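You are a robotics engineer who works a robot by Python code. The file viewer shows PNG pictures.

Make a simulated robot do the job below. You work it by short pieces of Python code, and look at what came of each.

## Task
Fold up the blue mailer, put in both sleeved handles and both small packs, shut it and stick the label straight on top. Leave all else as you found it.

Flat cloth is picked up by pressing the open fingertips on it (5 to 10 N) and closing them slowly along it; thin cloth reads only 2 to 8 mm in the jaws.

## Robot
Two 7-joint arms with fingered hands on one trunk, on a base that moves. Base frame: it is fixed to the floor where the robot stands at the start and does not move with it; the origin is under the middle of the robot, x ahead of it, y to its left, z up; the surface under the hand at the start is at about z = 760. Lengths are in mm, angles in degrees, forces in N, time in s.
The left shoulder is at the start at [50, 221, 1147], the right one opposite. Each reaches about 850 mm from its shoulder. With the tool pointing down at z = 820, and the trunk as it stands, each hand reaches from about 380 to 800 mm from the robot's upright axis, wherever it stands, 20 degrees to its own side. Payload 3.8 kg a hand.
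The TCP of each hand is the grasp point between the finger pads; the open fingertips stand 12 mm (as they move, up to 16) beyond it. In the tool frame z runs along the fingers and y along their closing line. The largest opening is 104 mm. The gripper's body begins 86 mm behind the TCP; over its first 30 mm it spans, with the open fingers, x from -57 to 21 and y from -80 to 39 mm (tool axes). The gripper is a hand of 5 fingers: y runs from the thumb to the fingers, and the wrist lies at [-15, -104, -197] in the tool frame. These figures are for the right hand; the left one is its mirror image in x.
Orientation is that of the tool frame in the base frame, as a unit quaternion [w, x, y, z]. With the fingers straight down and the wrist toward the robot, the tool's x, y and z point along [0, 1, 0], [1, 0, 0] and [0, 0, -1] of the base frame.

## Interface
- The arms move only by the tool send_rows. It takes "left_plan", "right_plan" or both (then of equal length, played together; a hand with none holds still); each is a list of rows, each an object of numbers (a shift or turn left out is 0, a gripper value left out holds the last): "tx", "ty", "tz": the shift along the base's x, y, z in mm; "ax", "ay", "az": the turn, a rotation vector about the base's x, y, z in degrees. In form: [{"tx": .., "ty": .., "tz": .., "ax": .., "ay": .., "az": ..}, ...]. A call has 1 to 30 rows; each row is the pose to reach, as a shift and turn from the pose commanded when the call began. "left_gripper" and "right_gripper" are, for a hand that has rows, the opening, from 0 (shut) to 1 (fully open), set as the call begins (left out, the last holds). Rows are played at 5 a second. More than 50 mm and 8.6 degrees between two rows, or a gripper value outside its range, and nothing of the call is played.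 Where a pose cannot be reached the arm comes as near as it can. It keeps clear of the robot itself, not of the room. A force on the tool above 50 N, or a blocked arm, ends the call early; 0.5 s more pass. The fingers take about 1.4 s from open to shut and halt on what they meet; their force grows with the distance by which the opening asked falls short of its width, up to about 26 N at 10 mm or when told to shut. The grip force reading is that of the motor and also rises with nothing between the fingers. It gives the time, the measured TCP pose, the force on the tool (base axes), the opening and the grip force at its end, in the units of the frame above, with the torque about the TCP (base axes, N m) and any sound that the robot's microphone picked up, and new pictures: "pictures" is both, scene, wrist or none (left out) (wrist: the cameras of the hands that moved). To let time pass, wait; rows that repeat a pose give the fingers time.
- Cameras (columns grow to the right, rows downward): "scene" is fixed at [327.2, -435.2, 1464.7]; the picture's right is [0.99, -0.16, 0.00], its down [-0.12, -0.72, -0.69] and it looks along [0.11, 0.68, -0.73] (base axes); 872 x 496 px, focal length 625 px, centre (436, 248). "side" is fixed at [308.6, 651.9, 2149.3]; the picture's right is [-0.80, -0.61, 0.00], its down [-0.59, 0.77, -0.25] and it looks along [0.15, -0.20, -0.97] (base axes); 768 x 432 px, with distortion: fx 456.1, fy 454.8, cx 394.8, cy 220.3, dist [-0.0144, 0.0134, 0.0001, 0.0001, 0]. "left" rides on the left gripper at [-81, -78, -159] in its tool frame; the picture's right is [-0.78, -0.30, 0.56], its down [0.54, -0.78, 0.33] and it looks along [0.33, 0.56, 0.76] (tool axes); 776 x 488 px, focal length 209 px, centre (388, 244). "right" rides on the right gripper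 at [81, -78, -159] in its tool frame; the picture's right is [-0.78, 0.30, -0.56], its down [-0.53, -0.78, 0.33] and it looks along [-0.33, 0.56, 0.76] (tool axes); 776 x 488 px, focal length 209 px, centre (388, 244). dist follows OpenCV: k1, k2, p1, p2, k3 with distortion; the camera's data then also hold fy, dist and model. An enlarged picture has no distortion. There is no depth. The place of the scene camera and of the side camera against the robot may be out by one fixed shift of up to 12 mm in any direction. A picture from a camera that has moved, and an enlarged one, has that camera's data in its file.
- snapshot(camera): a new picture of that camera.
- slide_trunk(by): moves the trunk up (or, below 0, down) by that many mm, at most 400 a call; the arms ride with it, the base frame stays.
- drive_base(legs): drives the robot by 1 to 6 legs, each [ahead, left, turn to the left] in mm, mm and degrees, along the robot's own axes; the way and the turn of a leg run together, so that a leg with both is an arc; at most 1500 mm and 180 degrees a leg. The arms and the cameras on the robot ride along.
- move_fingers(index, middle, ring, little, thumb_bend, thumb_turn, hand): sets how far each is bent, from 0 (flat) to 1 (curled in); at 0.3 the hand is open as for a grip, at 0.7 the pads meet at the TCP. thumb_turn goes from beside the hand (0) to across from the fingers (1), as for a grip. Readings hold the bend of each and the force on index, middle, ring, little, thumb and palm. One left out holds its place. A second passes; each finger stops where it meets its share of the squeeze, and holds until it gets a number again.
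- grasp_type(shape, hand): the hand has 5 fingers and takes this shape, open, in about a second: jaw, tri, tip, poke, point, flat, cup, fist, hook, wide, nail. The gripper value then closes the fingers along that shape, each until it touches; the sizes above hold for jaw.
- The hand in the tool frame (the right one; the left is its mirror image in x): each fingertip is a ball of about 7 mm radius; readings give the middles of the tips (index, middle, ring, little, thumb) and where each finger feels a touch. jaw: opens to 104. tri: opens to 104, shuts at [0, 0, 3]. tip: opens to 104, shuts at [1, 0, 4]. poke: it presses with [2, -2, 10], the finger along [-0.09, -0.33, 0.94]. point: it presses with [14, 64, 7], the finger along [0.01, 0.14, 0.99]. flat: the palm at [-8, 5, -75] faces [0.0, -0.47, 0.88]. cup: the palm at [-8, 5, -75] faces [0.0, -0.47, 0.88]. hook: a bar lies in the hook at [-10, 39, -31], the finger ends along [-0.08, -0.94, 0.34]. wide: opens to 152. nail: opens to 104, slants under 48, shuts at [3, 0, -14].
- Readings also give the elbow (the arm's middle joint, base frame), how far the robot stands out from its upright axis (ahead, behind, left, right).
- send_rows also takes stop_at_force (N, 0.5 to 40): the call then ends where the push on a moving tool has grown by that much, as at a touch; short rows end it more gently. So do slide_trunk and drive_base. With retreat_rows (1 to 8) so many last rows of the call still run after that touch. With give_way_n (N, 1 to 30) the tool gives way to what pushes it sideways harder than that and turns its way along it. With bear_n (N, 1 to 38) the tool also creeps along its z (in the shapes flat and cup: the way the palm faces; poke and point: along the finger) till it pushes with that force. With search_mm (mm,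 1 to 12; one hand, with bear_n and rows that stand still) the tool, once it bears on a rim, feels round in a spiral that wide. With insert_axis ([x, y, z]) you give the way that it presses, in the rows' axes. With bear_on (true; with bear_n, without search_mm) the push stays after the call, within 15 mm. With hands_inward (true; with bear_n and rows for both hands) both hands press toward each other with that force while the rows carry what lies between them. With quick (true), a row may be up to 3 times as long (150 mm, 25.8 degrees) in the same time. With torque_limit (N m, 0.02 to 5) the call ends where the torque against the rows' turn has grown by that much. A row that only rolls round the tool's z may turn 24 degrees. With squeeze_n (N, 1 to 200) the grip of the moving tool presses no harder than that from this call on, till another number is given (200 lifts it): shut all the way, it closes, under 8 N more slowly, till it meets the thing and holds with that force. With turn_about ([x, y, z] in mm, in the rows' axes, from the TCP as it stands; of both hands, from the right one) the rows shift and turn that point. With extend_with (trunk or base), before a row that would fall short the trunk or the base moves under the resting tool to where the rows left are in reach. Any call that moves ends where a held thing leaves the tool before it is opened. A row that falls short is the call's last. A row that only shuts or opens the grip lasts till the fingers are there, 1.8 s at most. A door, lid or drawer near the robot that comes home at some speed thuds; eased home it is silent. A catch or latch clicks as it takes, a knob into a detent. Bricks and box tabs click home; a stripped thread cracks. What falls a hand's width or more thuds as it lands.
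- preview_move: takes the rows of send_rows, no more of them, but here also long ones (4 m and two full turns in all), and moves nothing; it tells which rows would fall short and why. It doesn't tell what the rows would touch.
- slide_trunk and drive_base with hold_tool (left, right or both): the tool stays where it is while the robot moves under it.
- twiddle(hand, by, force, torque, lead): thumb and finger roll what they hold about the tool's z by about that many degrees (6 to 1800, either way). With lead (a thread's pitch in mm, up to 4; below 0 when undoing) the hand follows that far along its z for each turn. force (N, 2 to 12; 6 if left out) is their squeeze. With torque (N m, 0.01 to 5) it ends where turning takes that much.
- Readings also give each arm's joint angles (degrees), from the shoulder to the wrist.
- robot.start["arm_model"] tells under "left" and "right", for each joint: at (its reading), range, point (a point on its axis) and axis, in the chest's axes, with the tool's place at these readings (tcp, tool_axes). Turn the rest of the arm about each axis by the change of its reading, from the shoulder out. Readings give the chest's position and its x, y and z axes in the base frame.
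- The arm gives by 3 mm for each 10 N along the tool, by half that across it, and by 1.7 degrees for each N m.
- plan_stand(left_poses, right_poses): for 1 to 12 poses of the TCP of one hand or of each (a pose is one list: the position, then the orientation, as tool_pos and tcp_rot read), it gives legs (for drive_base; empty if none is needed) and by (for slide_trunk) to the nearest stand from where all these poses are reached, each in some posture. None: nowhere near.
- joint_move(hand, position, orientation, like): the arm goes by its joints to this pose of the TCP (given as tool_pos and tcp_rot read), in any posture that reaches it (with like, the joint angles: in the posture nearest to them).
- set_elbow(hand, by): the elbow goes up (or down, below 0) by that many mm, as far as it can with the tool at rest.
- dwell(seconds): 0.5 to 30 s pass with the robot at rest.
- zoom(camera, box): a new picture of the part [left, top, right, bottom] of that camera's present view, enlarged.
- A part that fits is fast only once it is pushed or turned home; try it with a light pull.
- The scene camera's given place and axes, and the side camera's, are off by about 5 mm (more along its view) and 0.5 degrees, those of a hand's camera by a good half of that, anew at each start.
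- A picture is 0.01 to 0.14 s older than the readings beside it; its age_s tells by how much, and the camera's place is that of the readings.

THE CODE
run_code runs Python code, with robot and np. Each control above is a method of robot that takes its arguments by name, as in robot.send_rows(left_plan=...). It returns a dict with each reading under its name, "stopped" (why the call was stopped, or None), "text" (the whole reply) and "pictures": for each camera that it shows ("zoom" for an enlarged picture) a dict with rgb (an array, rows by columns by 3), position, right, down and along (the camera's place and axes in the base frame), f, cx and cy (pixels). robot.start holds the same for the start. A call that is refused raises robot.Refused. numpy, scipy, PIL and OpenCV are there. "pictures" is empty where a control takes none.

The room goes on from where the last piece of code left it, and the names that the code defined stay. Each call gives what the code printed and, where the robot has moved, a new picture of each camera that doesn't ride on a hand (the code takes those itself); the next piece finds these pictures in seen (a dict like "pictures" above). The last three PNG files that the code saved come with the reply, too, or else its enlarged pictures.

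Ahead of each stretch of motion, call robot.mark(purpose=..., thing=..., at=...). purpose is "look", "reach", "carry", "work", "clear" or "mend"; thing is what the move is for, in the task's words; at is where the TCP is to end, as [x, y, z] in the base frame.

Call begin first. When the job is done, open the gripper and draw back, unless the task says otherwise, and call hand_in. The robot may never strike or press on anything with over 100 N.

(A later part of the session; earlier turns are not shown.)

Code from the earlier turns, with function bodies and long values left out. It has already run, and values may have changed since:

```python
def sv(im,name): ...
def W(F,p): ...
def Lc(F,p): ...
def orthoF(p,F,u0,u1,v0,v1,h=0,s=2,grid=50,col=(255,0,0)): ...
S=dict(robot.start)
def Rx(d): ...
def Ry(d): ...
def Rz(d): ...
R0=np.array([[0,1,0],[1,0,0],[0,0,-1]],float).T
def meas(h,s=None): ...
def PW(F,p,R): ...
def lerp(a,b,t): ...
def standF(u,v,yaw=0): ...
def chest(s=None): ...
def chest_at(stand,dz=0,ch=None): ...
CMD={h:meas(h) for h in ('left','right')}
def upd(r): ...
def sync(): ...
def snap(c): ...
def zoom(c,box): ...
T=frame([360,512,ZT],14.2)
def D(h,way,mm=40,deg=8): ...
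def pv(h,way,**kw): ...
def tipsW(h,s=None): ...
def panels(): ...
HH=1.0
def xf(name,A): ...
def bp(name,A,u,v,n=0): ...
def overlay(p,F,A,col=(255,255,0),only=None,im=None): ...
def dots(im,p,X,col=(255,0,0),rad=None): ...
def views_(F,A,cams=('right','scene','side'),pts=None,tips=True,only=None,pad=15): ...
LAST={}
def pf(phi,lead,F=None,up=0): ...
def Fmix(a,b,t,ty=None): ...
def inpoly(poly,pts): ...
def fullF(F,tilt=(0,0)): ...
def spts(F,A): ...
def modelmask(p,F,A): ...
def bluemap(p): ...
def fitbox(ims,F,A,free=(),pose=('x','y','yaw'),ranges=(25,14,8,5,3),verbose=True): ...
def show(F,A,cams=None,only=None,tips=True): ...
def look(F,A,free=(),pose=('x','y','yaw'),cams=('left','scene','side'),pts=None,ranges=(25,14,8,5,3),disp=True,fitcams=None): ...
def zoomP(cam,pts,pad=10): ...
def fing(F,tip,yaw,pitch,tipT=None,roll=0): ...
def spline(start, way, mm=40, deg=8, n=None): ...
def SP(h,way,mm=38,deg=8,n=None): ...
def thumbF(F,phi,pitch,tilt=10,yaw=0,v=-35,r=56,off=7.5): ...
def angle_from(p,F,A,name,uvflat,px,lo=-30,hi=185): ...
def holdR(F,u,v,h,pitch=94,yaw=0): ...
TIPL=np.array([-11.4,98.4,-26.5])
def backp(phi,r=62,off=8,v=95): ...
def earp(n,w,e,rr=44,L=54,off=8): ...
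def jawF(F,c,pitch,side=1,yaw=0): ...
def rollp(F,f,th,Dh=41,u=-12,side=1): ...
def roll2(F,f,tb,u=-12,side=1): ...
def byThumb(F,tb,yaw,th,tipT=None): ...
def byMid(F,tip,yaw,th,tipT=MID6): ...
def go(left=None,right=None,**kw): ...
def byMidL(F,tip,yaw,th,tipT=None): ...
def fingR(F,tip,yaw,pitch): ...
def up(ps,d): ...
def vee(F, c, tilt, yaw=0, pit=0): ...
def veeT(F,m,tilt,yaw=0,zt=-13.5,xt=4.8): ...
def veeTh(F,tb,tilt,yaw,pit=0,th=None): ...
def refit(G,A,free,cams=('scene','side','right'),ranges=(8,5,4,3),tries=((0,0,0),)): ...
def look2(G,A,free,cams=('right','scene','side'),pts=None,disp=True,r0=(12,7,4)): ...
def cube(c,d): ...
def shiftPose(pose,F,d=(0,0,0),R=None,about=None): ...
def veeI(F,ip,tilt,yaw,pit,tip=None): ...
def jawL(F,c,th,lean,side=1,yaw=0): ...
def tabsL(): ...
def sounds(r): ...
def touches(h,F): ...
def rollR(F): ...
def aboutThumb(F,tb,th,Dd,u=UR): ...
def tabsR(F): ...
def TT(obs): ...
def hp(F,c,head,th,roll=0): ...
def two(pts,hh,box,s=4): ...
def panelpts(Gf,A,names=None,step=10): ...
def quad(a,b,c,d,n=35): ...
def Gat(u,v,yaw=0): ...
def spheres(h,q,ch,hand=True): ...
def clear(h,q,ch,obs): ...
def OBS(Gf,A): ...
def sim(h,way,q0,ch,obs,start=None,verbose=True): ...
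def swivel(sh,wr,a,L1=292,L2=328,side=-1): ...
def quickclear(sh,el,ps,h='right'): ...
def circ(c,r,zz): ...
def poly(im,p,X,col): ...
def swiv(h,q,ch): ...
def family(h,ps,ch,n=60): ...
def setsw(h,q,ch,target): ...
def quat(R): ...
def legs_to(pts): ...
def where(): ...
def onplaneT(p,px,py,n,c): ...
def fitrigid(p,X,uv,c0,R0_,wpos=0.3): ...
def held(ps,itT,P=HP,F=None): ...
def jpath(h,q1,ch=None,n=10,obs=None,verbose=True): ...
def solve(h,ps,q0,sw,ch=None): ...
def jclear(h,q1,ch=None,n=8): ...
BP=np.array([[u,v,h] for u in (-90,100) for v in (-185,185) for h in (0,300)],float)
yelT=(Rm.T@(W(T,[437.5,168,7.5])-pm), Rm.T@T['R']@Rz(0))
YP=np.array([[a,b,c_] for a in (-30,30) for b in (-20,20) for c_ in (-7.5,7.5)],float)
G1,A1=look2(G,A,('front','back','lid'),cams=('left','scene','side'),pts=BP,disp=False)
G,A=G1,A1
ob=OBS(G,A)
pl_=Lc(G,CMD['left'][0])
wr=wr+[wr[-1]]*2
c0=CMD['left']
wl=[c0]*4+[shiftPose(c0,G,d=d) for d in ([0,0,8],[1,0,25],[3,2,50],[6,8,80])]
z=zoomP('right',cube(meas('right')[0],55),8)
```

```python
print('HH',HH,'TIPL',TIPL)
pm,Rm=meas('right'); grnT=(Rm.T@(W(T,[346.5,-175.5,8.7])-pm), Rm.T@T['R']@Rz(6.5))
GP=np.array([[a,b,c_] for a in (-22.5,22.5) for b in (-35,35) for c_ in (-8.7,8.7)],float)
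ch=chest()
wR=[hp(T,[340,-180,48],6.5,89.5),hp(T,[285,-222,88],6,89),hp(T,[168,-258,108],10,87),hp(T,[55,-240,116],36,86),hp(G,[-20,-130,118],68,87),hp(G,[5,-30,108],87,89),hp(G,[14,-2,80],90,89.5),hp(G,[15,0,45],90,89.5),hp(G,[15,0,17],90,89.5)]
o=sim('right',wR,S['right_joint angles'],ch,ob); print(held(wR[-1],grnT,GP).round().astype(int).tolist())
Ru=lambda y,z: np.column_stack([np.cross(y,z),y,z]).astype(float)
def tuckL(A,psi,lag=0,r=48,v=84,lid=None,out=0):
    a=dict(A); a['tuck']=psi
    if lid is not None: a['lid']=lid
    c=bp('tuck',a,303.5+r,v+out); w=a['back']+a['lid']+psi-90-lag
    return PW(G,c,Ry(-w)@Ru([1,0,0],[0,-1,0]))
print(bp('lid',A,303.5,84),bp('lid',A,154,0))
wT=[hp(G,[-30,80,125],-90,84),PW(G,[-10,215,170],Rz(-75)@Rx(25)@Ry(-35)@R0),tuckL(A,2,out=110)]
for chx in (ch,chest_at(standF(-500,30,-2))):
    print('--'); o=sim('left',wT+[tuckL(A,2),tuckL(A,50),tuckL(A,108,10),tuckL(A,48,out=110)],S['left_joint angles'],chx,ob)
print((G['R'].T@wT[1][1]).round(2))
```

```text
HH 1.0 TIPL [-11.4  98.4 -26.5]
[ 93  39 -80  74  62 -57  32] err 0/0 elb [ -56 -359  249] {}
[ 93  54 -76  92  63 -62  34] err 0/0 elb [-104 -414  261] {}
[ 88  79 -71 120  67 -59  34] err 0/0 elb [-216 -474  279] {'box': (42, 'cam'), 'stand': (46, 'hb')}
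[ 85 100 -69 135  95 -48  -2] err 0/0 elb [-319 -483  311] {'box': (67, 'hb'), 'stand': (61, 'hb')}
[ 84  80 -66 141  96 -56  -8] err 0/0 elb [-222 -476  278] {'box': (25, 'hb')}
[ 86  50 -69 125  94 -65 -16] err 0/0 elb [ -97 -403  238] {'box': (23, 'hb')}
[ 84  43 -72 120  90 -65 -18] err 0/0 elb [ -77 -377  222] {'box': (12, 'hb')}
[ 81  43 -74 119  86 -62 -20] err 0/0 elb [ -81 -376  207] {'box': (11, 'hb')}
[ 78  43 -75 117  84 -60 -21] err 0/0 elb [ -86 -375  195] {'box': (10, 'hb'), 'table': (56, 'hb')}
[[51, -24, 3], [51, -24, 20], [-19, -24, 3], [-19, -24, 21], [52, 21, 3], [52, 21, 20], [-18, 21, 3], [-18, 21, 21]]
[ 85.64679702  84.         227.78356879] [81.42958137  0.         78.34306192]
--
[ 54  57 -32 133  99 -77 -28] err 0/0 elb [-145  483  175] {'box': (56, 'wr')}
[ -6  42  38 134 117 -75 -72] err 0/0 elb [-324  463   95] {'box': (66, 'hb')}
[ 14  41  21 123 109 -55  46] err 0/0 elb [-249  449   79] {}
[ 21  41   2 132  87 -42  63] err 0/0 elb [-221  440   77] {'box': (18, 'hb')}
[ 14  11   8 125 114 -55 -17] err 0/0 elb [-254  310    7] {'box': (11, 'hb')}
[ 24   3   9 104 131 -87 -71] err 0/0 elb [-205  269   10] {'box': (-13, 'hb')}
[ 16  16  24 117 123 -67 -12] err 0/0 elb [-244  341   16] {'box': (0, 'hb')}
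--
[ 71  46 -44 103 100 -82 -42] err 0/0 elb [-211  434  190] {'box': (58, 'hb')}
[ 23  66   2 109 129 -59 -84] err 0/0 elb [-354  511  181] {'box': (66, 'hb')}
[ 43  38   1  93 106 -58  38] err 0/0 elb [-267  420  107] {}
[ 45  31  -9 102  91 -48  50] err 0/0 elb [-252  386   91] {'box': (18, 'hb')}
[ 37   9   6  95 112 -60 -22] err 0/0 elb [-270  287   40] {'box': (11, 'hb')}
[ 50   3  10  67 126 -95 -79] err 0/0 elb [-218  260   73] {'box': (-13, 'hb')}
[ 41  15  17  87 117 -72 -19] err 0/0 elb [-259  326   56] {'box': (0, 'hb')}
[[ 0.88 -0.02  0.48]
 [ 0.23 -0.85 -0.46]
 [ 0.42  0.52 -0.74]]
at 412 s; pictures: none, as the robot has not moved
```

```python
z=zoomP('left',W(G,cube([0,0,20],90)),8); sv(orthoF(z,G,-100,100,-140,140,h=18,s=3,grid=20),'b.png')
wl=[hp(G,[-30,75,130],-88,84),hp(G,[-5,150,210],-55,80),hp(G,[15,160,290],-30,75)]
o=sim('left',wl,S['left_joint angles'],ch,ob)
wR=[hp(T,[343,-177,30],6.5,89.5),hp(T,[330,-188,62],6.5,89.5),hp(T,[280,-225,92],6,89),hp(T,[168,-258,108],10,87),hp(T,[55,-240,116],36,86),hp(G,[-20,-130,118],68,87),hp(G,[5,-30,108],87,89,2),hp(G,[15,-2,80],90,89.5,4),hp(G,[17,0,50],90,89.5,4)]
print(held(hp(G,[17,0,20],90,89.5,4),grnT,GP).round().astype(int).tolist(), Lc(G,wR[-1][0]+wR[-1][1]@np.array([-58,0,-60])).round())
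o=sim('right',wR[-3:],S['right_joint angles'],ch,ob,start=wR[-4],verbose=False)
wr=SP('right',wR,mm=40); print(len(wr)); pv('right',wr); pv('left',SP('left',wl))
```

```text
[ 55  56 -32 134  98 -77 -24] err 0/0 elb [-142  482  175] {'box': (57, 'wr')}
[ 44  88  -8 140 108 -58  -3] err 0/0 elb [-239  542  295] {'box': (49, 'hb')}
[ 71  76 -16 141  90 -77  32] err 0/0 elb [-190  530  273] {'box': (63, 'hb')}
[[52, -24, 4], [54, -24, 21], [-17, -24, 9], [-16, -24, 26], [53, 21, 3], [54, 21, 21], [-17, 21, 9], [-16, 21, 26]] [ 79.  -1. 106.]
18
every row is in reach
every row is in reach
at 412 s; pictures: scene, side, b.png
```

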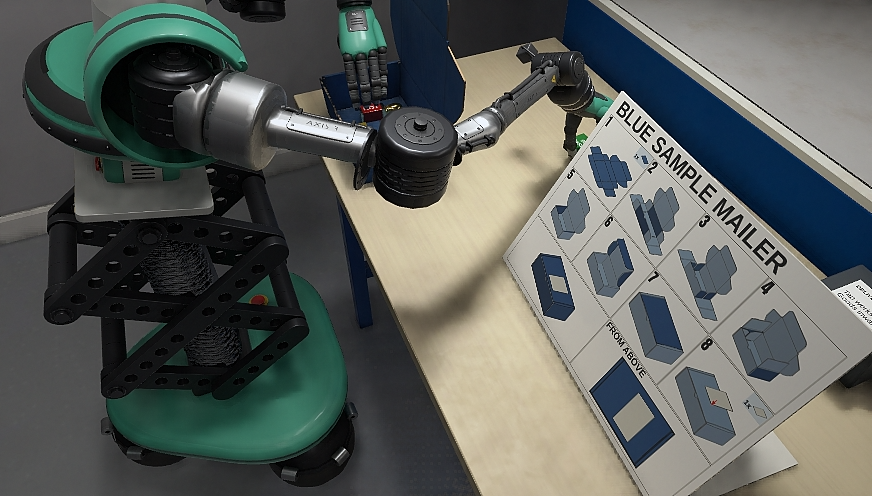

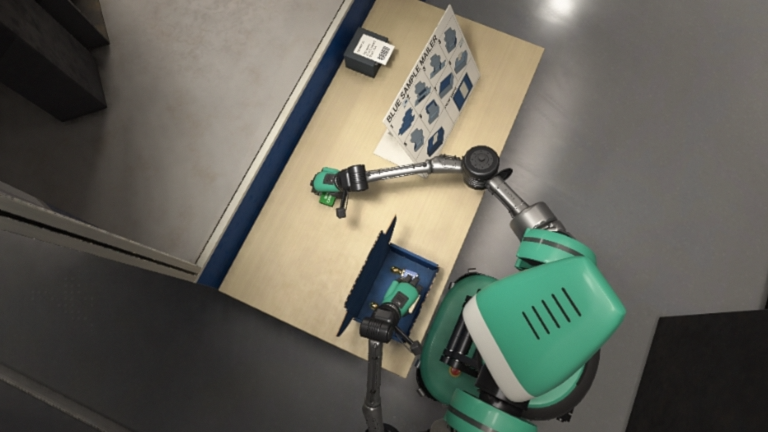

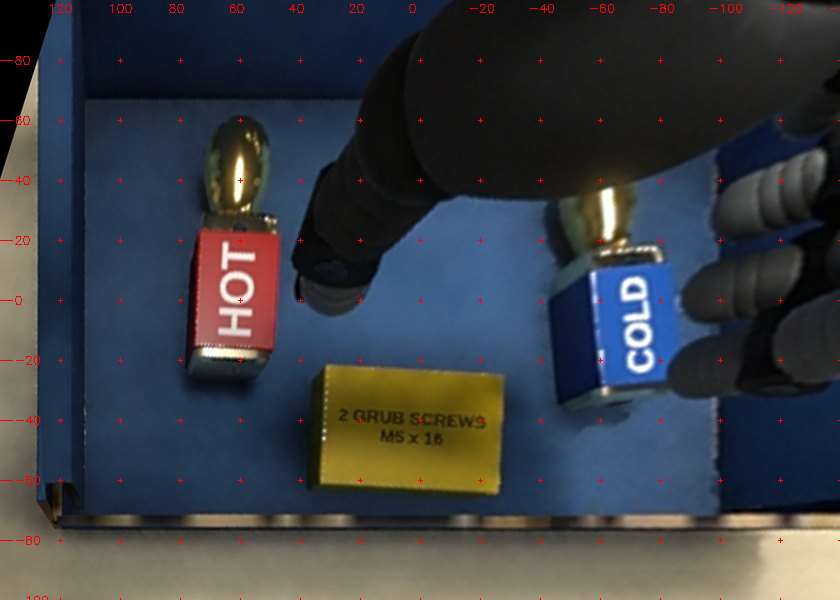

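```python
wR=[hp(T,[343,-177,30],6.5,89.5),hp(T,[330,-188,62],6.5,89.5),hp(T,[280,-225,92],6,89),hp(T,[168,-258,108],10,87),hp(T,[55,-240,116],36,86),hp(G,[-20,-130,118],68,87),hp(G,[5,-30,108],87,89,-3),hp(G,[14,-3,80],90,89.5,-5),hp(G,[16,-1,48],90,89.5,-5)]
print(Lc(G,wR[-1][0]+wR[-1][1]@np.array([-58,0,-60])).round())
wr=SP('right',wR,mm=36); wl_=SP('left',wl,n=12); wl_=wl_+[wl_[-1]]*(len(wr)-12)
robot.mark(purpose='carry',thing='small green pack',at=W(G,[17,-1,18]).tolist())
r=go(left=wl_,right=wr,F=G); where()
z=zoomP('right',cube(meas('right')[0],80),8); sv(z['rgb'],'a.png'); print(held(meas('right'),grnT,GP).round().astype(int).tolist())
```

```text
[ 69.  -2. 113.]
t 415.9 stopped: None
  left p [ 17.  158.1 289.9] err 2.8 0.5 F [0.3 0.  0.3] w 69.1 ff [0.1, 0.0, 0.0, 0.0, 0.0, 0.0] q [69, 72, -15, 140, 87, -80, 32]
  right p [12.1 -3.  47.8] err 4.4 0.2 F [-0.1  0.2 -1.7] w 38.2 ff [7.7, 4.4, 2.6, 0.0, 14.5, 0.0] q [91, 46, -85, 122, 85, -54, -17]
  * right_touch : [[6.4, 21.8, 3.5], [-9.5, 20.5, 4.1], [-26.9, 21.3, 0.3], None, [-0.7, -22.6, 2.6]]
  * left joints allow a turn about the tool's z of : [200.0, -140.0]
  * right joints allow a turn about the tool's z of : [160.0, -170.0]
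base T [-367.2   34.8] -1.4 elbows [([-182, 525, 261], 67), ([-82, -389, 247], 83)]
[[49, -27, 37], [48, -27, 54], [-20, -27, 31], [-22, -26, 49], [50, 18, 37], [48, 18, 54], [-20, 18, 31], [-21, 19, 49]]
at 416 s; pictures: scene, side, a.png
```

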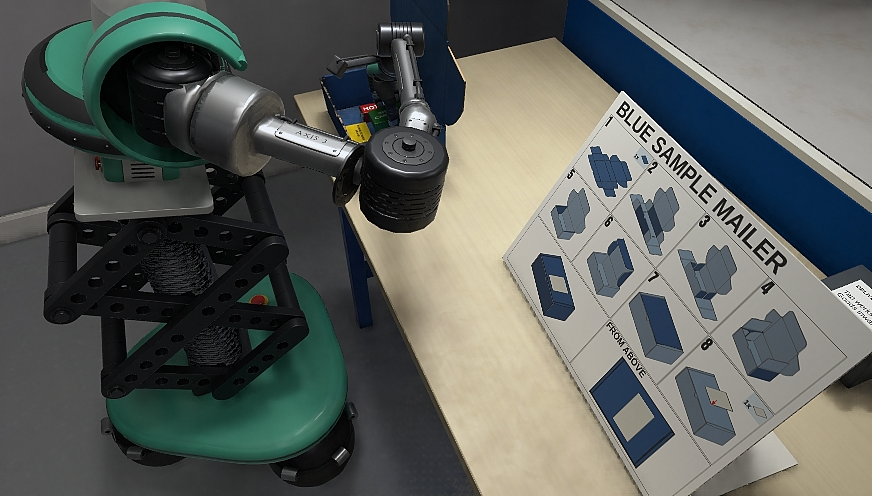

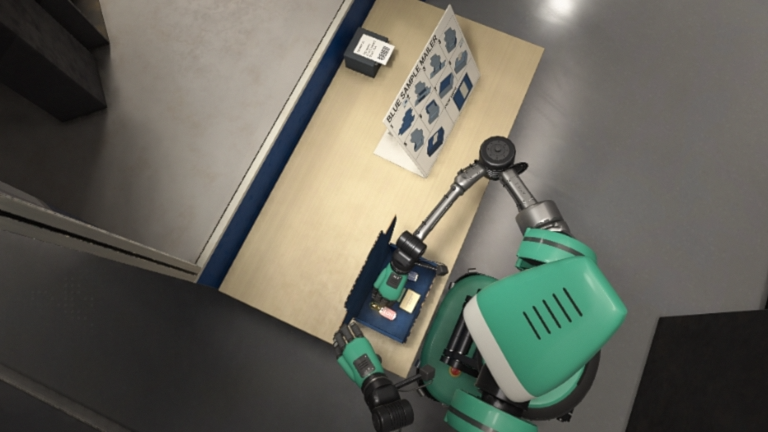

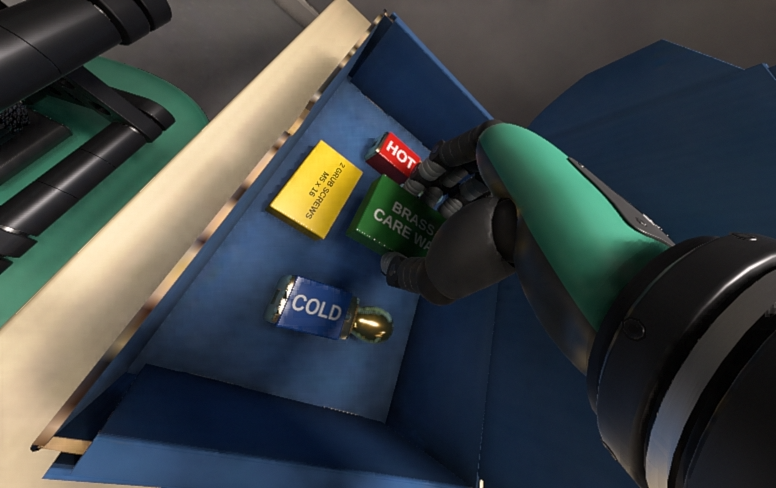

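```python
way=SP('right',[shiftPose(CMD['right'],G,d=[5,1.5,-12]),shiftPose(CMD['right'],G,d=[5,1.5,-35])],n=8)
r=go(right=way,stop_at_force=3,F=G); print(held(meas('right'),grnT,GP).round().astype(int).tolist())
z=zoomP('right',cube(meas('right')[0],80),8); sv(z['rgb'],'a.png')
```

```text
t 418.2 stopped: stopped in row 8 (right hand): the force on the tool changed by as much as was asked; the commanded pose now lies on the row's line, as far along as the tool got
  left p [ 16.8 158.3 289.8] err 2.4 0.5 F [-0.3  0.3  1. ] w 69.1 ff [0.1, 0.0, 0.0, 0.1, 0.0, 0.1] q [69, 72, -15, 140, 87, -80, 32]
  right p [20.4 -2.2 17.6] err 0.0 0.0 F [-1.1  0.6  0.6] w 39.3 ff [9.4, 3.9, 2.1, 0.1, 15.4, 0.0] q [88, 45, -86, 120, 82, -51, -19]
  * right_touch : [[5.8, 22.5, 3.7], [-9.8, 21.1, 4.1], [-26.7, 19.4, 0.4], None, [1.2, -23.1, 3.0]]
  * right joints allow a turn about the tool's z of : [160.0, -170.0]
  * stopped in row 8 (right hand) : the force on the tool changed by as much as was asked; the commanded pose now lies on the row's line, as far along as the tool got
[[58, -26, 7], [56, -26, 24], [-12, -26, 1], [-13, -26, 19], [58, 19, 7], [57, 19, 24], [-12, 19, 1], [-13, 19, 18]]
at 418 s; pictures: scene, side, a.png
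```

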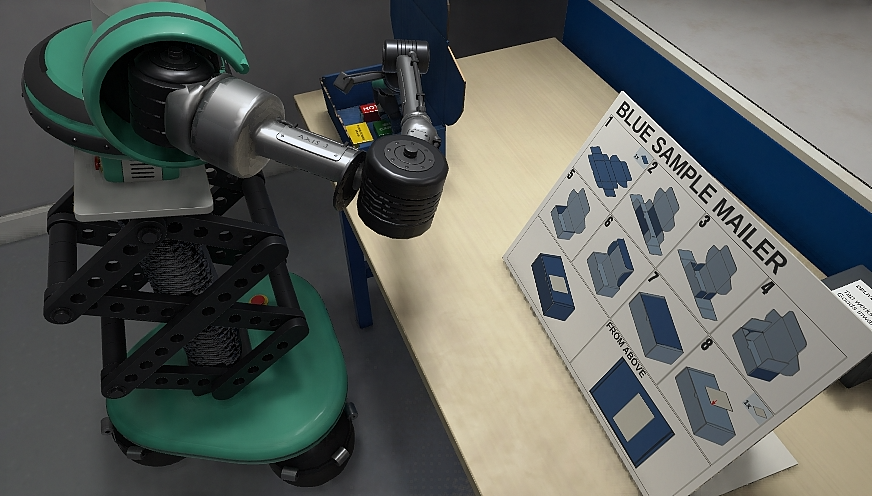

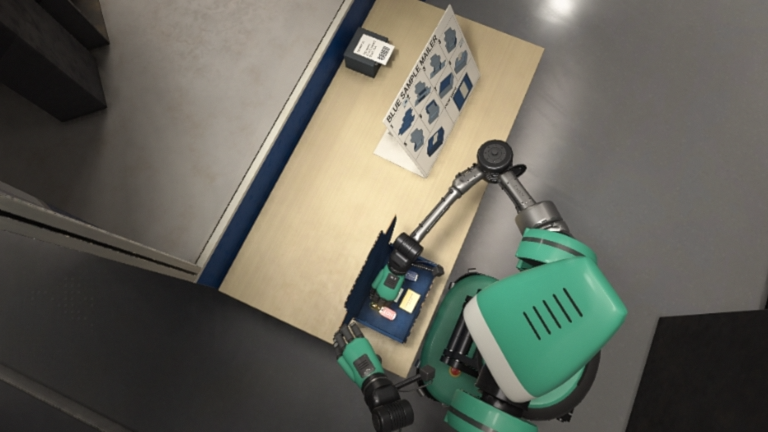

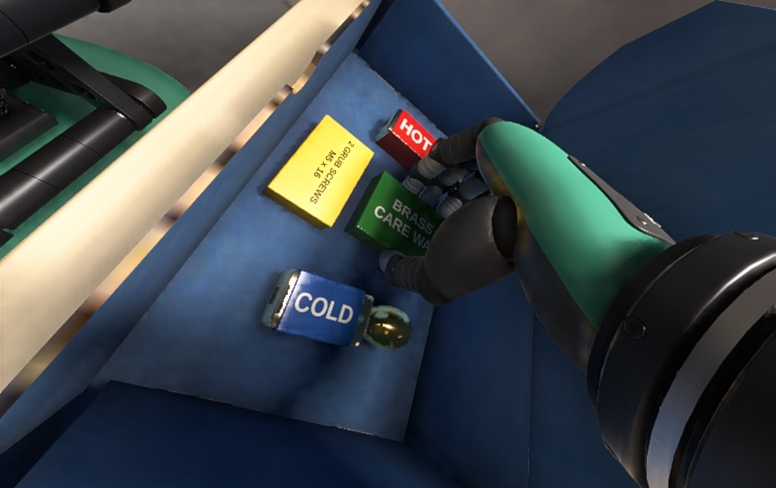

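```python
c0=CMD['right']; robot.mark(purpose='clear',thing='small green pack',at=W(G,[0,-150,150]).tolist())
wr=[c0]*3+SP('right',[shiftPose(c0,G,d=[-2,0,25]),hp(G,[10,-8,100],88,87,-5),hp(G,[-5,-80,140],75,80,0),hp(G,[-15,-150,160],62,70,0)],mm=36)
o=sim('right',wr[-6::2]+[wr[-1]],S['right_joint angles'],chest(),ob)
r=go(right=wr,right_gripper=0.52,F=G); where()
z=zoomP('right',W(G,cube([0,0,20],100)),8); sv(z['rgb'],'a.png')
G1,A1=look2(G,A,('front','back','lid'),cams=('right','scene','side'),pts=BP,disp=False); G,A=G1,A1; ob=OBS(G,A)
sv(LAST['side']['rgb'],'b.png')
```

```text
[ 91  48 -79 125  88 -57 -15] err 0/0 elb [ -88 -395  250] {'box': (19, 'hb')}
[ 89  62 -71 132  95 -55 -12] err 0/0 elb [-141 -439  261] {'box': (28, 'hb')}
[ 83  85 -64 141 106 -43 -17] err 0/0 elb [-250 -481  289] {'box': (39, 'hb')}
[ 83  97 -66 142 118 -37 -28] err 12/12 elb [-304 -484  309] {'box': (52, 'hb')}
t 421.5 stopped: None
  left p [ 15.8 158.2 289.3] err 1.1 0.0 F [0.1 0.2 0.4] w 69.1 ff [0.1, 0.1, 0.1, 0.0, 0.1, 0.1] q [68, 73, -15, 140, 87, -80, 32]
  right p [ -12.7 -150.2  162.9] err 3.7 0.6 F [-0.4 -0.3  0.1] w 54.1 ff [0.1, 0.0, 0.1, 0.0, 0.1, 0.1] q [86, 98, -69, 144, 117, -36, -27]
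  * right joints allow a turn about the tool's z of : [0.0, -190.0]
base T [-367.3   34.9] -1.4 elbows [([-181, 524, 264], 67), ([-312, -483, 308], 92)]
fit T [33.  29.5  0. ] yaw -2.7 {'front': 84.4, 'back': 88.3, 'lid': 0.5} n 634 med 0.76 inl 0.59
at 422 s; pictures: scene, side, a.png, b.png
```

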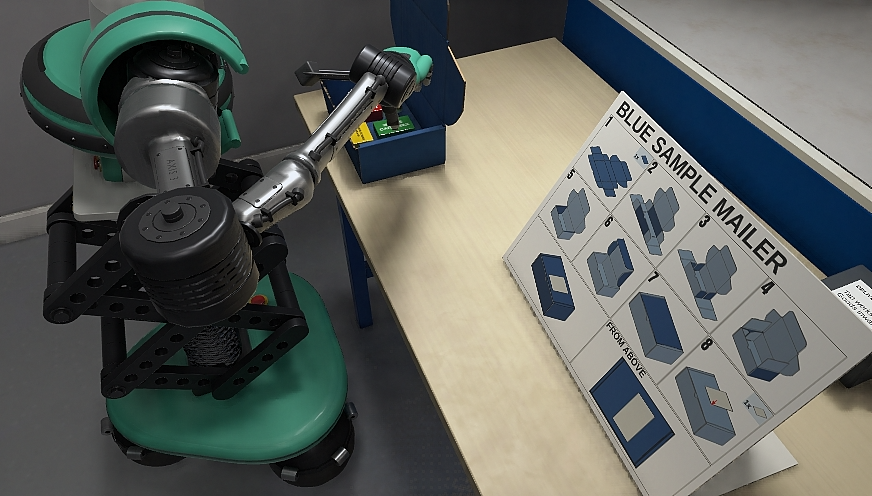

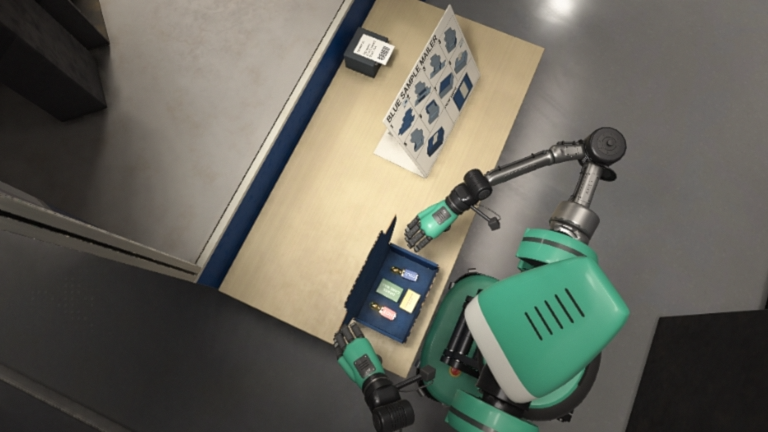

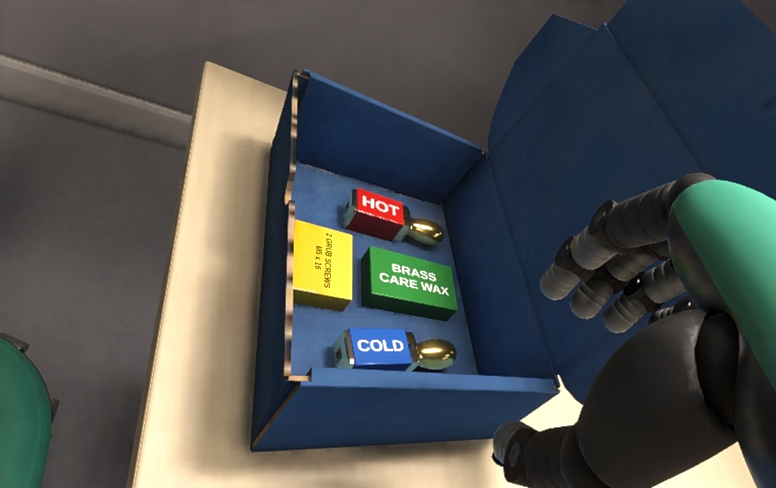

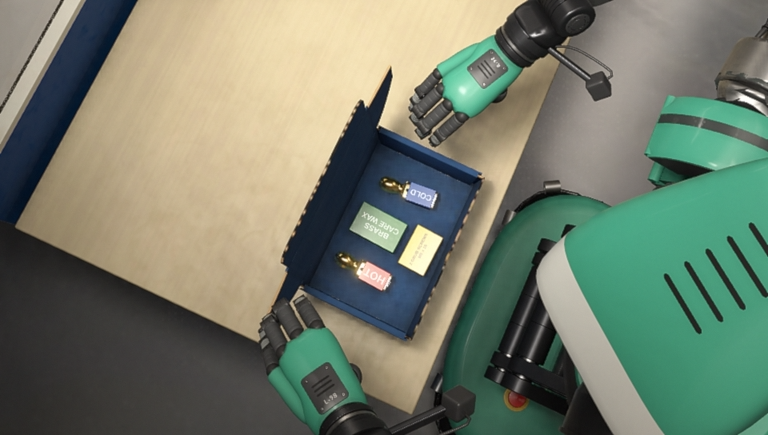

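```python
FAR=(-502,42,-2.7); SF=standF(*FAR); chF=chest_at(SF)
def tuckTop(A,psi,lam,lead,r=57.5,v=15,back=0):
    a=dict(A); a['tuck']=psi; a['lid']=A['lid']-lam
    w=a['back']+a['lid']+psi-90; ps=hp(G,bp('tuck',a,303.5+r,v),0,90-w-lead)
    return ps[0]-ps[1][:,2]*back,ps[1]
wT=[tuckTop(A,2,0,18,back=50),tuckTop(A,2,0,18),tuckTop(A,30,3,8),tuckTop(A,70,13,-6),tuckTop(A,110,22,-15)]
for ps in wT: print(Lc(G,ps[0]).round())
o=sim('left',[hp(G,[-30,90,335],-15,72)]+wT,S['left_joint angles'],chF,ob)
Fd=np.array([0,0.883,0.469]); Nd=np.array([0,-0.469,0.883])
def flatP(h,pt,gam,pitch=0,along=80,xf_=11.4):
    # pt (box frame): where the palm-side surface of the middle finger, `along` mm from its tip, is to be
    s=1 if h=='right' else -1
    f=np.array([1.,0,0]); n=np.array([0,s,0.]); x=np.cross(f,n)
    R=Ry(pitch)@Rz(s*gam)@np.column_stack([x,f,n])@np.column_stack([[1,0,0],Fd,Nd]).T
    loc=np.array([-s*xf_,98.4,-26.5])-Fd*along+Nd*7
    return PW(G,np.array(pt,float)-R@loc,R)
def wingE(h,phi,al=90,d=95,w=68.5):
    a=dict(A); nm='wingR' if h=='right' else 'wingL'; a[nm]=phi; a['lid']=A['lid']+(90-al); s=-1 if h=='right' else 1
    return bp(nm,a,154+d,s*(108.5+w))
for h,q0 in (('left',o[-1]),('right',S['right_joint angles'])):
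    s=-1 if h=='right' else 1
    w=[flatP(h,wingE(h,0)+[0,s*40,0],28),flatP(h,wingE(h,0),28),flatP(h,wingE(h,40),12),flatP(h,wingE(h,92),-2)]
    e=w[-1]; w.append(shiftPose(e,G,d=[-72,0,-32]))
    print(h,[Lc(G,ps[0]+ps[1]@np.array([-15*(-s),-104,-197])).round().tolist() for ps in w]); sim(h,w,q0,chF,ob)
```

```text
[ 65.  15. 333.]
[ 81.  15. 285.]
[ 65.  15. 279.]
[ 68.  15. 256.]
[ 81.  15. 219.]
[102  49 -49 125  64 -92  51] err 0/0 elb [-195  452  307] {}
[117  29 -73 100  53 -91  66] err 0/0 elb [-147  358  364] {}
[115  30 -78 102  50 -86  69] err 0/0 elb [-146  364  350] {'box': (27, 'hb')}
[113  35 -83 116  32 -85  81] err 0/0 elb [-154  387  338] {'box': (27, 'hb')}
[105  37 -89 122   4 -86  89] err 0/0 elb [-154  394  300] {'box': (27, 'hb')}
[ 87  35 -92 116 -38 -84  97] err 0/0 elb [-163  388  218] {'box': (28, 'hb')}
left [[-47.0, 356.0, 170.0], [-47.0, 316.0, 170.0], [-125.0, 259.0, 171.0], [-168.0, 162.0, 171.0], [-240.0, 162.0, 139.0]]
[ 94  72 -98  98  26  31 144] err 0/0 elb [-283  518  270] {'box': (-3, 'hb')}
[ 93  69 -97 101  31  25 139] err 0/0 elb [-270  510  266] {'box': (-16, 'hb')}
[ 60  73 -64 121 121  13  41] err 0/0 elb [-311  522  227] {'box': (-2, 'hb')}
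[ 74  63 -82 130 150  45   9] err 0/0 elb [-263  496  219] {'box': (36, 'hb')}
[ 63  68 -85 140 137  52  12] err 0/0 elb [-296  511  208] {'box': (23, 'hb')}
right [[-47.0, -356.0, 170.0], [-47.0, -316.0, 170.0], [-125.0, -259.0, 171.0], [-168.0, -162.0, 171.0], [-240.0, -162.0, 139.0]]
[ 39  53 -26 100 134 -30  16] err 0/0 elb [-346 -417  139] {'box': (22, 'hb')}
[ 40  49 -29 102 124 -27  24] err 0/0 elb [-334 -403  126] {'box': (-16, 'hb')}
[ 70  69 -75 122 133  17  28] err 0/0 elb [-335 -452  228] {'box': (-2, 'hb')}
[ 78  57 -87 129 152  50   7] err 0/0 elb [-280 -421  215] {'box': (36, 'hb')}
[ 66  60 -88 138 140  57   7] err 0/0 elb [-313 -431  192] {'box': (23, 'hb')}
at 422 s; pictures: none, as the robot has not moved
```

```python
robot.mark(purpose='reach',thing='blue mailer lid',at=wT[1][0].tolist())
r=upd(robot.drive_base(legs=legs_to([(-502,42,-2.5)]))); sync(); where()
r=upd(robot.grasp_type(shape='flat',hand='right')); print(S['right_fingertips'],S['right_bend'])
ch=chest()
wl=[hp(G,[-25,85,335],-14,73),tuckTop(A,2,0,18,back=45)]
wr=[lerp(CMD['right'],flatP('right',[-20,-262,172],25),0.55),flatP('right',[5,-262,172],26),flatP('right',wingE('right',0)+[0,-48,0],28)]
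o=sim('right',wr,S['right_joint angles'],ch,ob); o=sim('left',wl,S['left_joint angles'],ch,ob)
tp=np.array(S['right_fingertips'])
for ps in SP('right',wr): print(Lc(G,ps[0]+tp[1]@ps[1].T).round(), round(ob['box'].query(ps[0]+tp@ps[1].T)[0].min()), round(ob['stand'].query(ps[0]+tp@ps[1].T)[0].min()))
```

```text
base T [-504.7   37.6] -2.6 elbows [([-309, 527, 265], 67), ([-453, -481, 308], 92)]
[[11.1, 91.3, -20.4], [-10.2, 103.9, -16.7], [-32.0, 91.1, -18.1], [-53.4, 71.9, -31.9], [47.6, 54.9, -46.5]] [0.04, 0.02, 0.06, 0.05, 0.34, 0.15]
[ 123   95 -120  125  162  -31  -35] err 0/0 elb [-444 -477  283] {}
[ 148  100 -145  124  162  -20    3] err 55/55 elb [-456 -474  256] {}
[ 39  57 -28 100 141 -30  11] err 0/72 elb [-348 -424  153] {'box': (30, 'hb')}
[105  48 -53 123  65 -91  53] err 0/0 elb [-191  448  318] {}
[116  28 -73 101  52 -91  66] err 0/0 elb [-145  359  362] {}
[-86. -93. 219.] 135 324
[ -71. -105.  222.] 135 307
[ -56. -117.  223.] 125 289
[ -40. -129.  223.] 113 272
[ -25. -142.  222.] 102 256
[ -10. -154.  219.] 89 240
[   5. -167.  215.] 77 225
[  19. -178.  210.] 64 212
[  32. -189.  203.] 51 200
[  45. -199.  196.] 43 188
[  59. -209.  189.] 39 178
[  74. -218.  180.] 41 168
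[  91. -223.  173.] 47 159
[ 122. -208.  174.] 43 162
[ 160. -184.  175.] 54 180
at 424 s; pictures: scene, side
```

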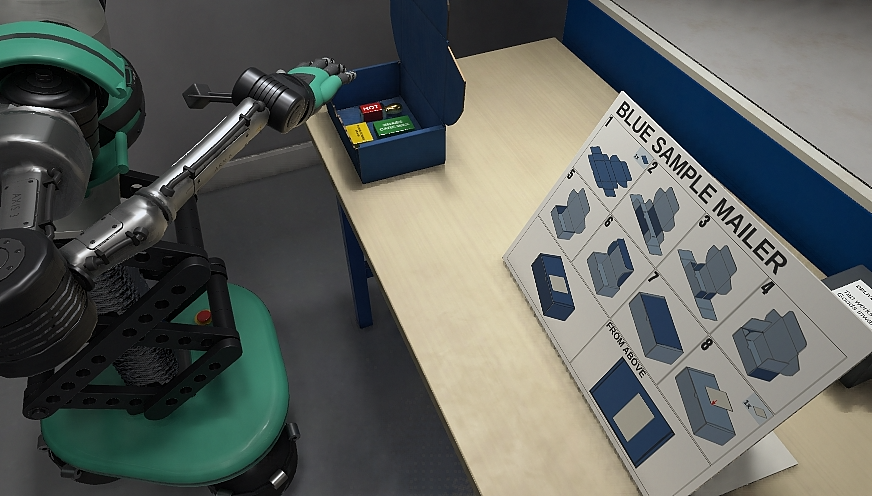

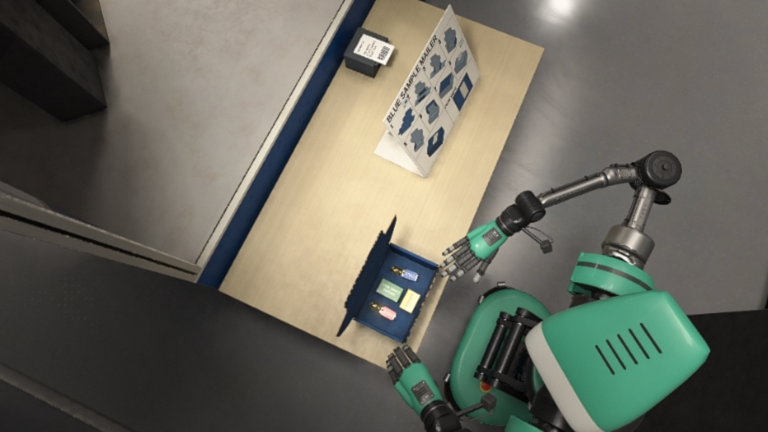

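```python
def flatP(h,pt,gam,pitch=0,along=80,xf_=10.5):
    s=1 if h=='right' else -1
    f=np.array([1.,0,0]); n=np.array([0,s,0.]); x=np.cross(f,n)
    R=Rz(s*gam)@Ry(pitch)@np.column_stack([x,f,n])@np.column_stack([[1,0,0],Fd,Nd]).T
    loc=np.array([-s*xf_,5,-75])+Fd*(115-along)+Nd*7
    return PW(G,np.array(pt,float)-R@loc,R)
for pit in (0,15,25):
    d=95+pit*0.6
    wr=[flatP('right',[15,-265,78+d],28,pit),flatP('right',wingE('right',0,d=d)+[0,-45,0],28,pit),flatP('right',wingE('right',0,d=d),28,pit),flatP('right',wingE('right',40,d=d),12,pit),flatP('right',wingE('right',92,d=d),-2,pit)]
    wr.append(shiftPose(wr[-1],G,d=[-66,0,-28]))
    print(pit); o=sim('right',wr,S['right_joint angles'],ch,ob); pv('right',wr)
```

```text
0
[ 148  101 -145  122  162  -24    2] err 56/56 elb [-457 -473  254] {}
[ 46  64 -40 101 160 -26  -3] err 0/79 elb [-351 -443  187] {'box': (34, 'hb')}
[ 40  54 -31 104 133 -24  18] err 0/0 elb [-341 -416  144] {'box': (-7, 'hb')}
[ 63  70 -68 124 133  17  27] err 0/0 elb [-346 -454  223] {'box': (8, 'hb')}
[ 72  58 -82 131 151  50   5] err 0/0 elb [-290 -422  204] {'box': (45, 'hb')}
[ 62  61 -84 140 140  56   6] err 0/0 elb [-321 -432  188] {'box': (26, 'hb')}
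right hand would fall short: row 1, 2, 3, 4, 5, 6 (row 1: joint 3, 5 at its end (1 is at the shoulder); short by 63.0 mm and 40.0 degrees; another posture of the arm reaches the last pose; with extend_with the robot looks for a place from which the rows are in reach)
15
[ 52  88 -48 115 162 -27  13] err 0/0 elb [-411 -476  282] {}
[ 56  67 -43 104 128 -31  40] err 0/0 elb [-343 -450  212] {'box': (35, 'hb')}
[ 57  62 -45 107 114 -28  53] err 0/0 elb [-325 -438  198] {'box': (-6, 'hb')}
[ 49  66 -42 126  40 -24 128] err 0/0 elb [-350 -447  197] {'box': (9, 'hb')}
[ 35  37 -33 134   9 -55 132] err 0/0 elb [-334 -351   78] {'box': (46, 'hb')}
[ 16  34 -29 142   0 -51 128] err 13/13 elb [-406 -336   48] {'box': (37, 'hb')}
every row is in reach
25
[ 76  87 -67 114 140 -33  41] err 0/0 elb [-404 -476  288] {}
[ 76  70 -62 103 123 -35  55] err 0/0 elb [-329 -454  250] {'box': (34, 'hb')}
[ 76  65 -62 106 111 -33  67] err 0/0 elb [-310 -444  240] {'box': (-7, 'hb')}
[ 76  71 -66 125  55 -29 130] err 0/0 elb [-332 -455  251] {'box': (9, 'hb')}
[ 60  51 -51 133  23 -60 151] err 0/0 elb [-286 -404  171] {'box': (46, 'hb')}
[ 43  51 -44 142  14 -62 150] err 16/16 elb [-328 -402  132] {'box': (49, 'hb')}
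right hand would fall short: row 6 (row 6: joint 4 at its end (1 is at the shoulder); short by 7.0 mm and 0.0 degrees; the last pose is in reach with the trunk moved by 50.0 mm; with extend_with the robot looks for a place from which the rows are in reach)
at 424 s; pictures: scene, side
```

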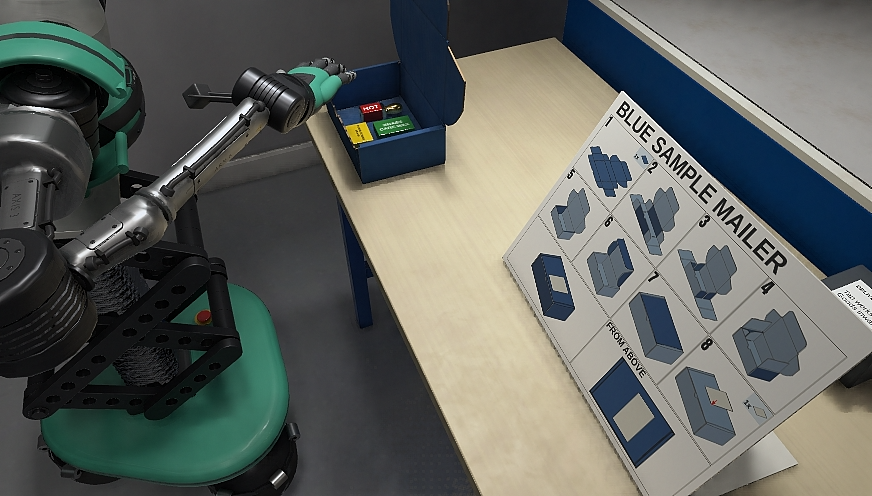

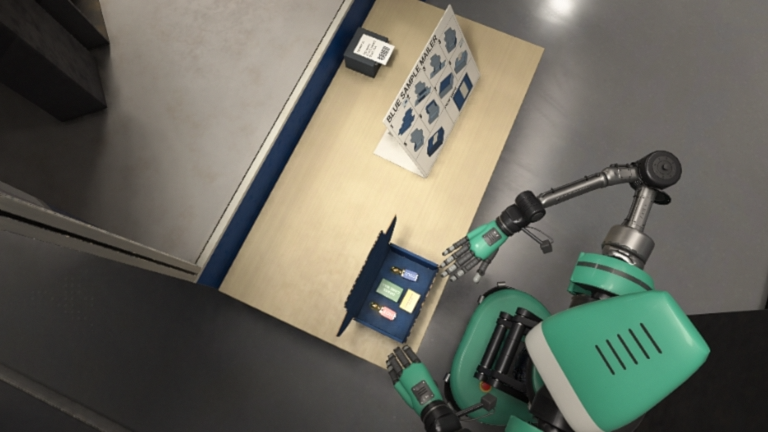

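```python
PIT=22; dW=108
wr=[flatP('right',[15,-265,78+dW],28,PIT),flatP('right',wingE('right',0,d=dW)+[0,-50,0],28,PIT)]
wl=[hp(G,[-25,85,335],-14,73),tuckTop(A,2,0,18,back=42)]
n=max(len(SP('right',wr)),len(SP('left',wl))); wr_=SP('right',wr,n=n); wl_=SP('left',wl,n=n); print(n)
tp=np.array(S['right_fingertips']); print(min(ob['box'].query(ps[0]+tp@ps[1].T)[0].min() for ps in wr_))
pv('right',wr_); pv('left',wl_)
r=go(left=wl_,right=wr_,left_gripper=0.42,F=G); where(); print(S['right_fingertips'],S['right_bend'])
G1,A1=look2(G,A,('front','back','lid','tuck','wingR','wingL'),cams=('left','right','scene','side'),pts=BP)
```

```text
15
46.879492342250465
every row is in reach
every row is in reach
t 427.9 stopped: None
  left p [ 68.3  14.5 324.5] err 0.9 0.2 F [ 0.3  0.6 -1.2] w 44.2 ff [0.0, 0.0, 0.1, 0.1, 0.0, 0.0] q [103, 23, -58, 100, 40, -99, 58]
  right p [  52.  -172.8  195.4] err 2.4 0.4 F [-0.4  0.3 -0.2] w 0.0 ff [0.0, 0.1, 0.0, 0.0, 0.0, 0.0] q [86, 73, -76, 103, 136, -30, 43]
  * left joints allow a turn about the tool's z of : [140.0, -110.0]
  * right joints allow a turn about the tool's z of : [130.0, -140.0]
base T [-504.3   37.5] -2.6 elbows [([-127, 332, 307], 69), ([-333, -462, 268], 88)]
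[[12.7, 96.7, -24.8], [-10.5, 107.5, -19.7], [-32.8, 98.3, -23.4], [-54.7, 76.3, -36.0], [40.9, 55.9, -47.9]] [0.0, 0.0, 0.0, 0.0, 0.32, 0.0]
fit T [28.7 29.5  0. ] yaw -2.3 {'front': 87.4, 'back': 87.3, 'lid': 1.9, 'tuck': -2.4, 'wingR': -3.6, 'wingL': -2.0} n 752 med 0.8 inl 0.6
at 428 s; pictures: scene, side, a.png, b.png, c.png
```

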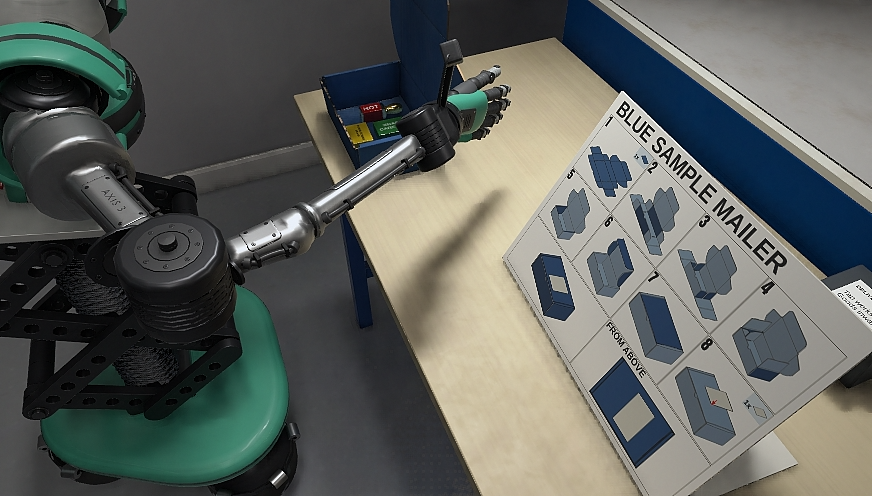

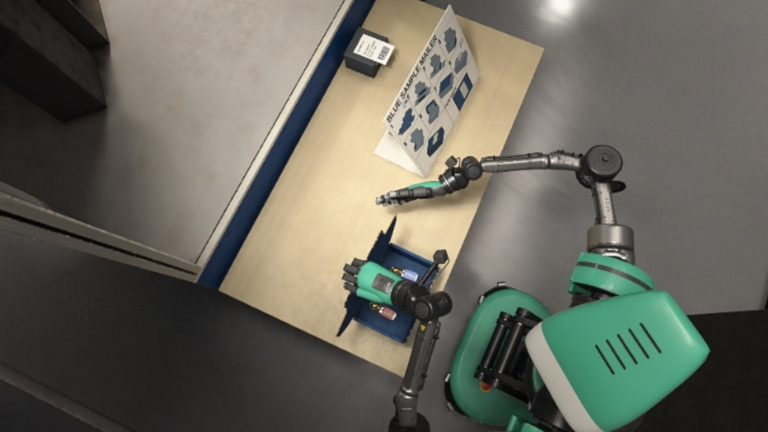

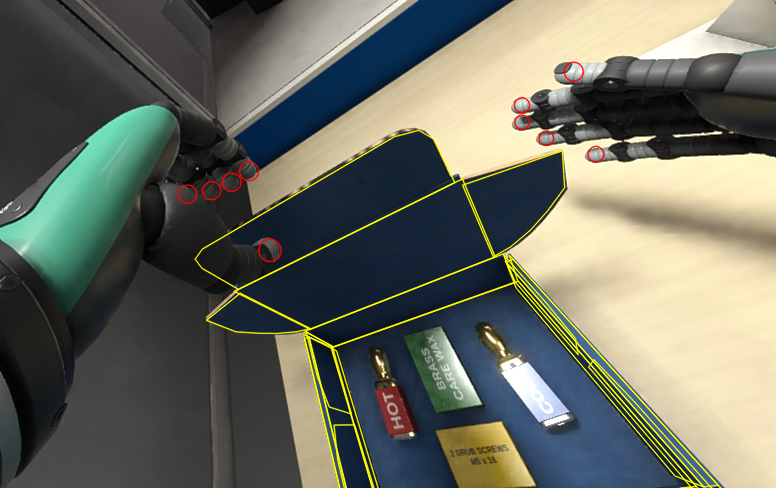

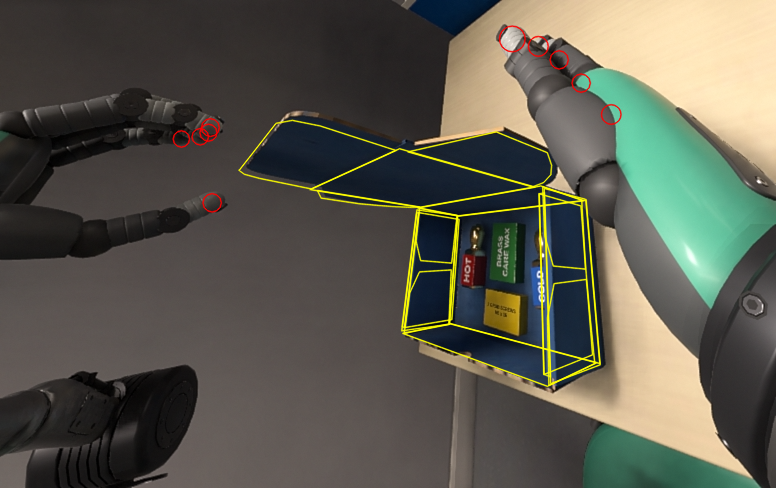

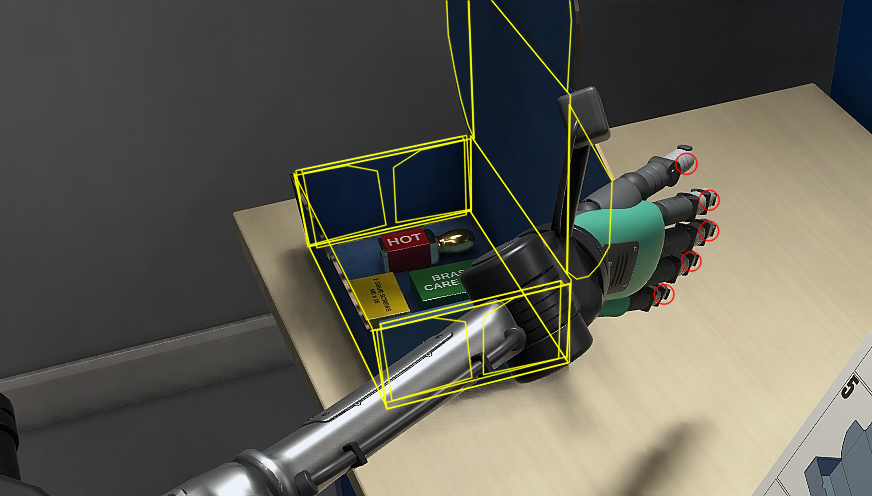

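```python
G,A=G1,A1; ob=OBS(G,A)
p1=tuckTop(A,A['tuck'],0,20); print(Lc(G,p1[0]).round(1),Lc(G,CMD['left'][0]).round(1))
r=go(left=D('left',[p1],mm=15),F=G)
r=go(left=[CMD['left']],left_gripper=0.0,squeeze_n=16,F=G); touches('left',G)
G1,A1=look2(G,A,('lid','tuck'),cams=('right','left','side'),pts=BP)
```

```text
[ 85.5  15.  285.3] [ 72.3  14.7 325.2]
t 429.0 stopped: None
  left p [ 85.8  15.3 286.1] err 0.9 0.4 F [-0.6  0.3  0. ] w 44.2 ff [0.0, 0.1, 0.0, 0.0, 0.0, 0.2] q [99, 23, -59, 100, 39, -96, 58]
  right p [  55.2 -173.2  195.2] err 2.6 0.2 F [ 0.  -0.4 -0.3] w 0.0 ff [0.1, 0.1, 0.0, 0.1, 0.1, 0.1] q [86, 73, -76, 103, 136, -30, 43]
  * left joints allow a turn about the tool's z of : [140.0, -110.0]
t 431.3 stopped: None
  left p [ 85.8  15.1 285.6] err 0.5 0.5 F [ 0.3 -0.1 -0.3] w 1.2 ff [5.4, 0.8, 2.7, 2.6, 11.6, 0.0] q [99, 23, -59, 100, 39, -96, 58]
  right p [  55.2 -173.   195. ] err 2.8 0.3 F [-0.1  0.6 -0.7] w 0.0 ff [0.0, 0.0, 0.0, 0.0, 0.0, 0.0] q [86, 73, -76, 103, 136, -30, 43]
  * left_mean force : [0.07, -0.01, 0.16]
  * left_touch : [[-5.5, -1.2, 2.1], [10.6, -0.6, 0.6], [27.1, 0.1, -0.9], [42.8, 2.2, -11.1], [-0.2, -5.1, 4.3]]
  * right_mean force : [-0.24, 0.09, 0.1]
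  * left joints allow a turn about the tool's z of : [140.0, -110.0]
left touch [[85.3, 9.7, 283.2], [85.5, 25.7, 284.9], [85.8, 42.2, 286.6], [85.0, 57.9, 297.0], [82.2, 15.0, 280.0]]
fit T [29.  30.1  0. ] yaw -2.3 {'lid': 4.2, 'tuck': -2.1} n 565 med 0.75 inl 0.59
at 431 s; pictures: scene, side, a.png, b.png, c.png
```

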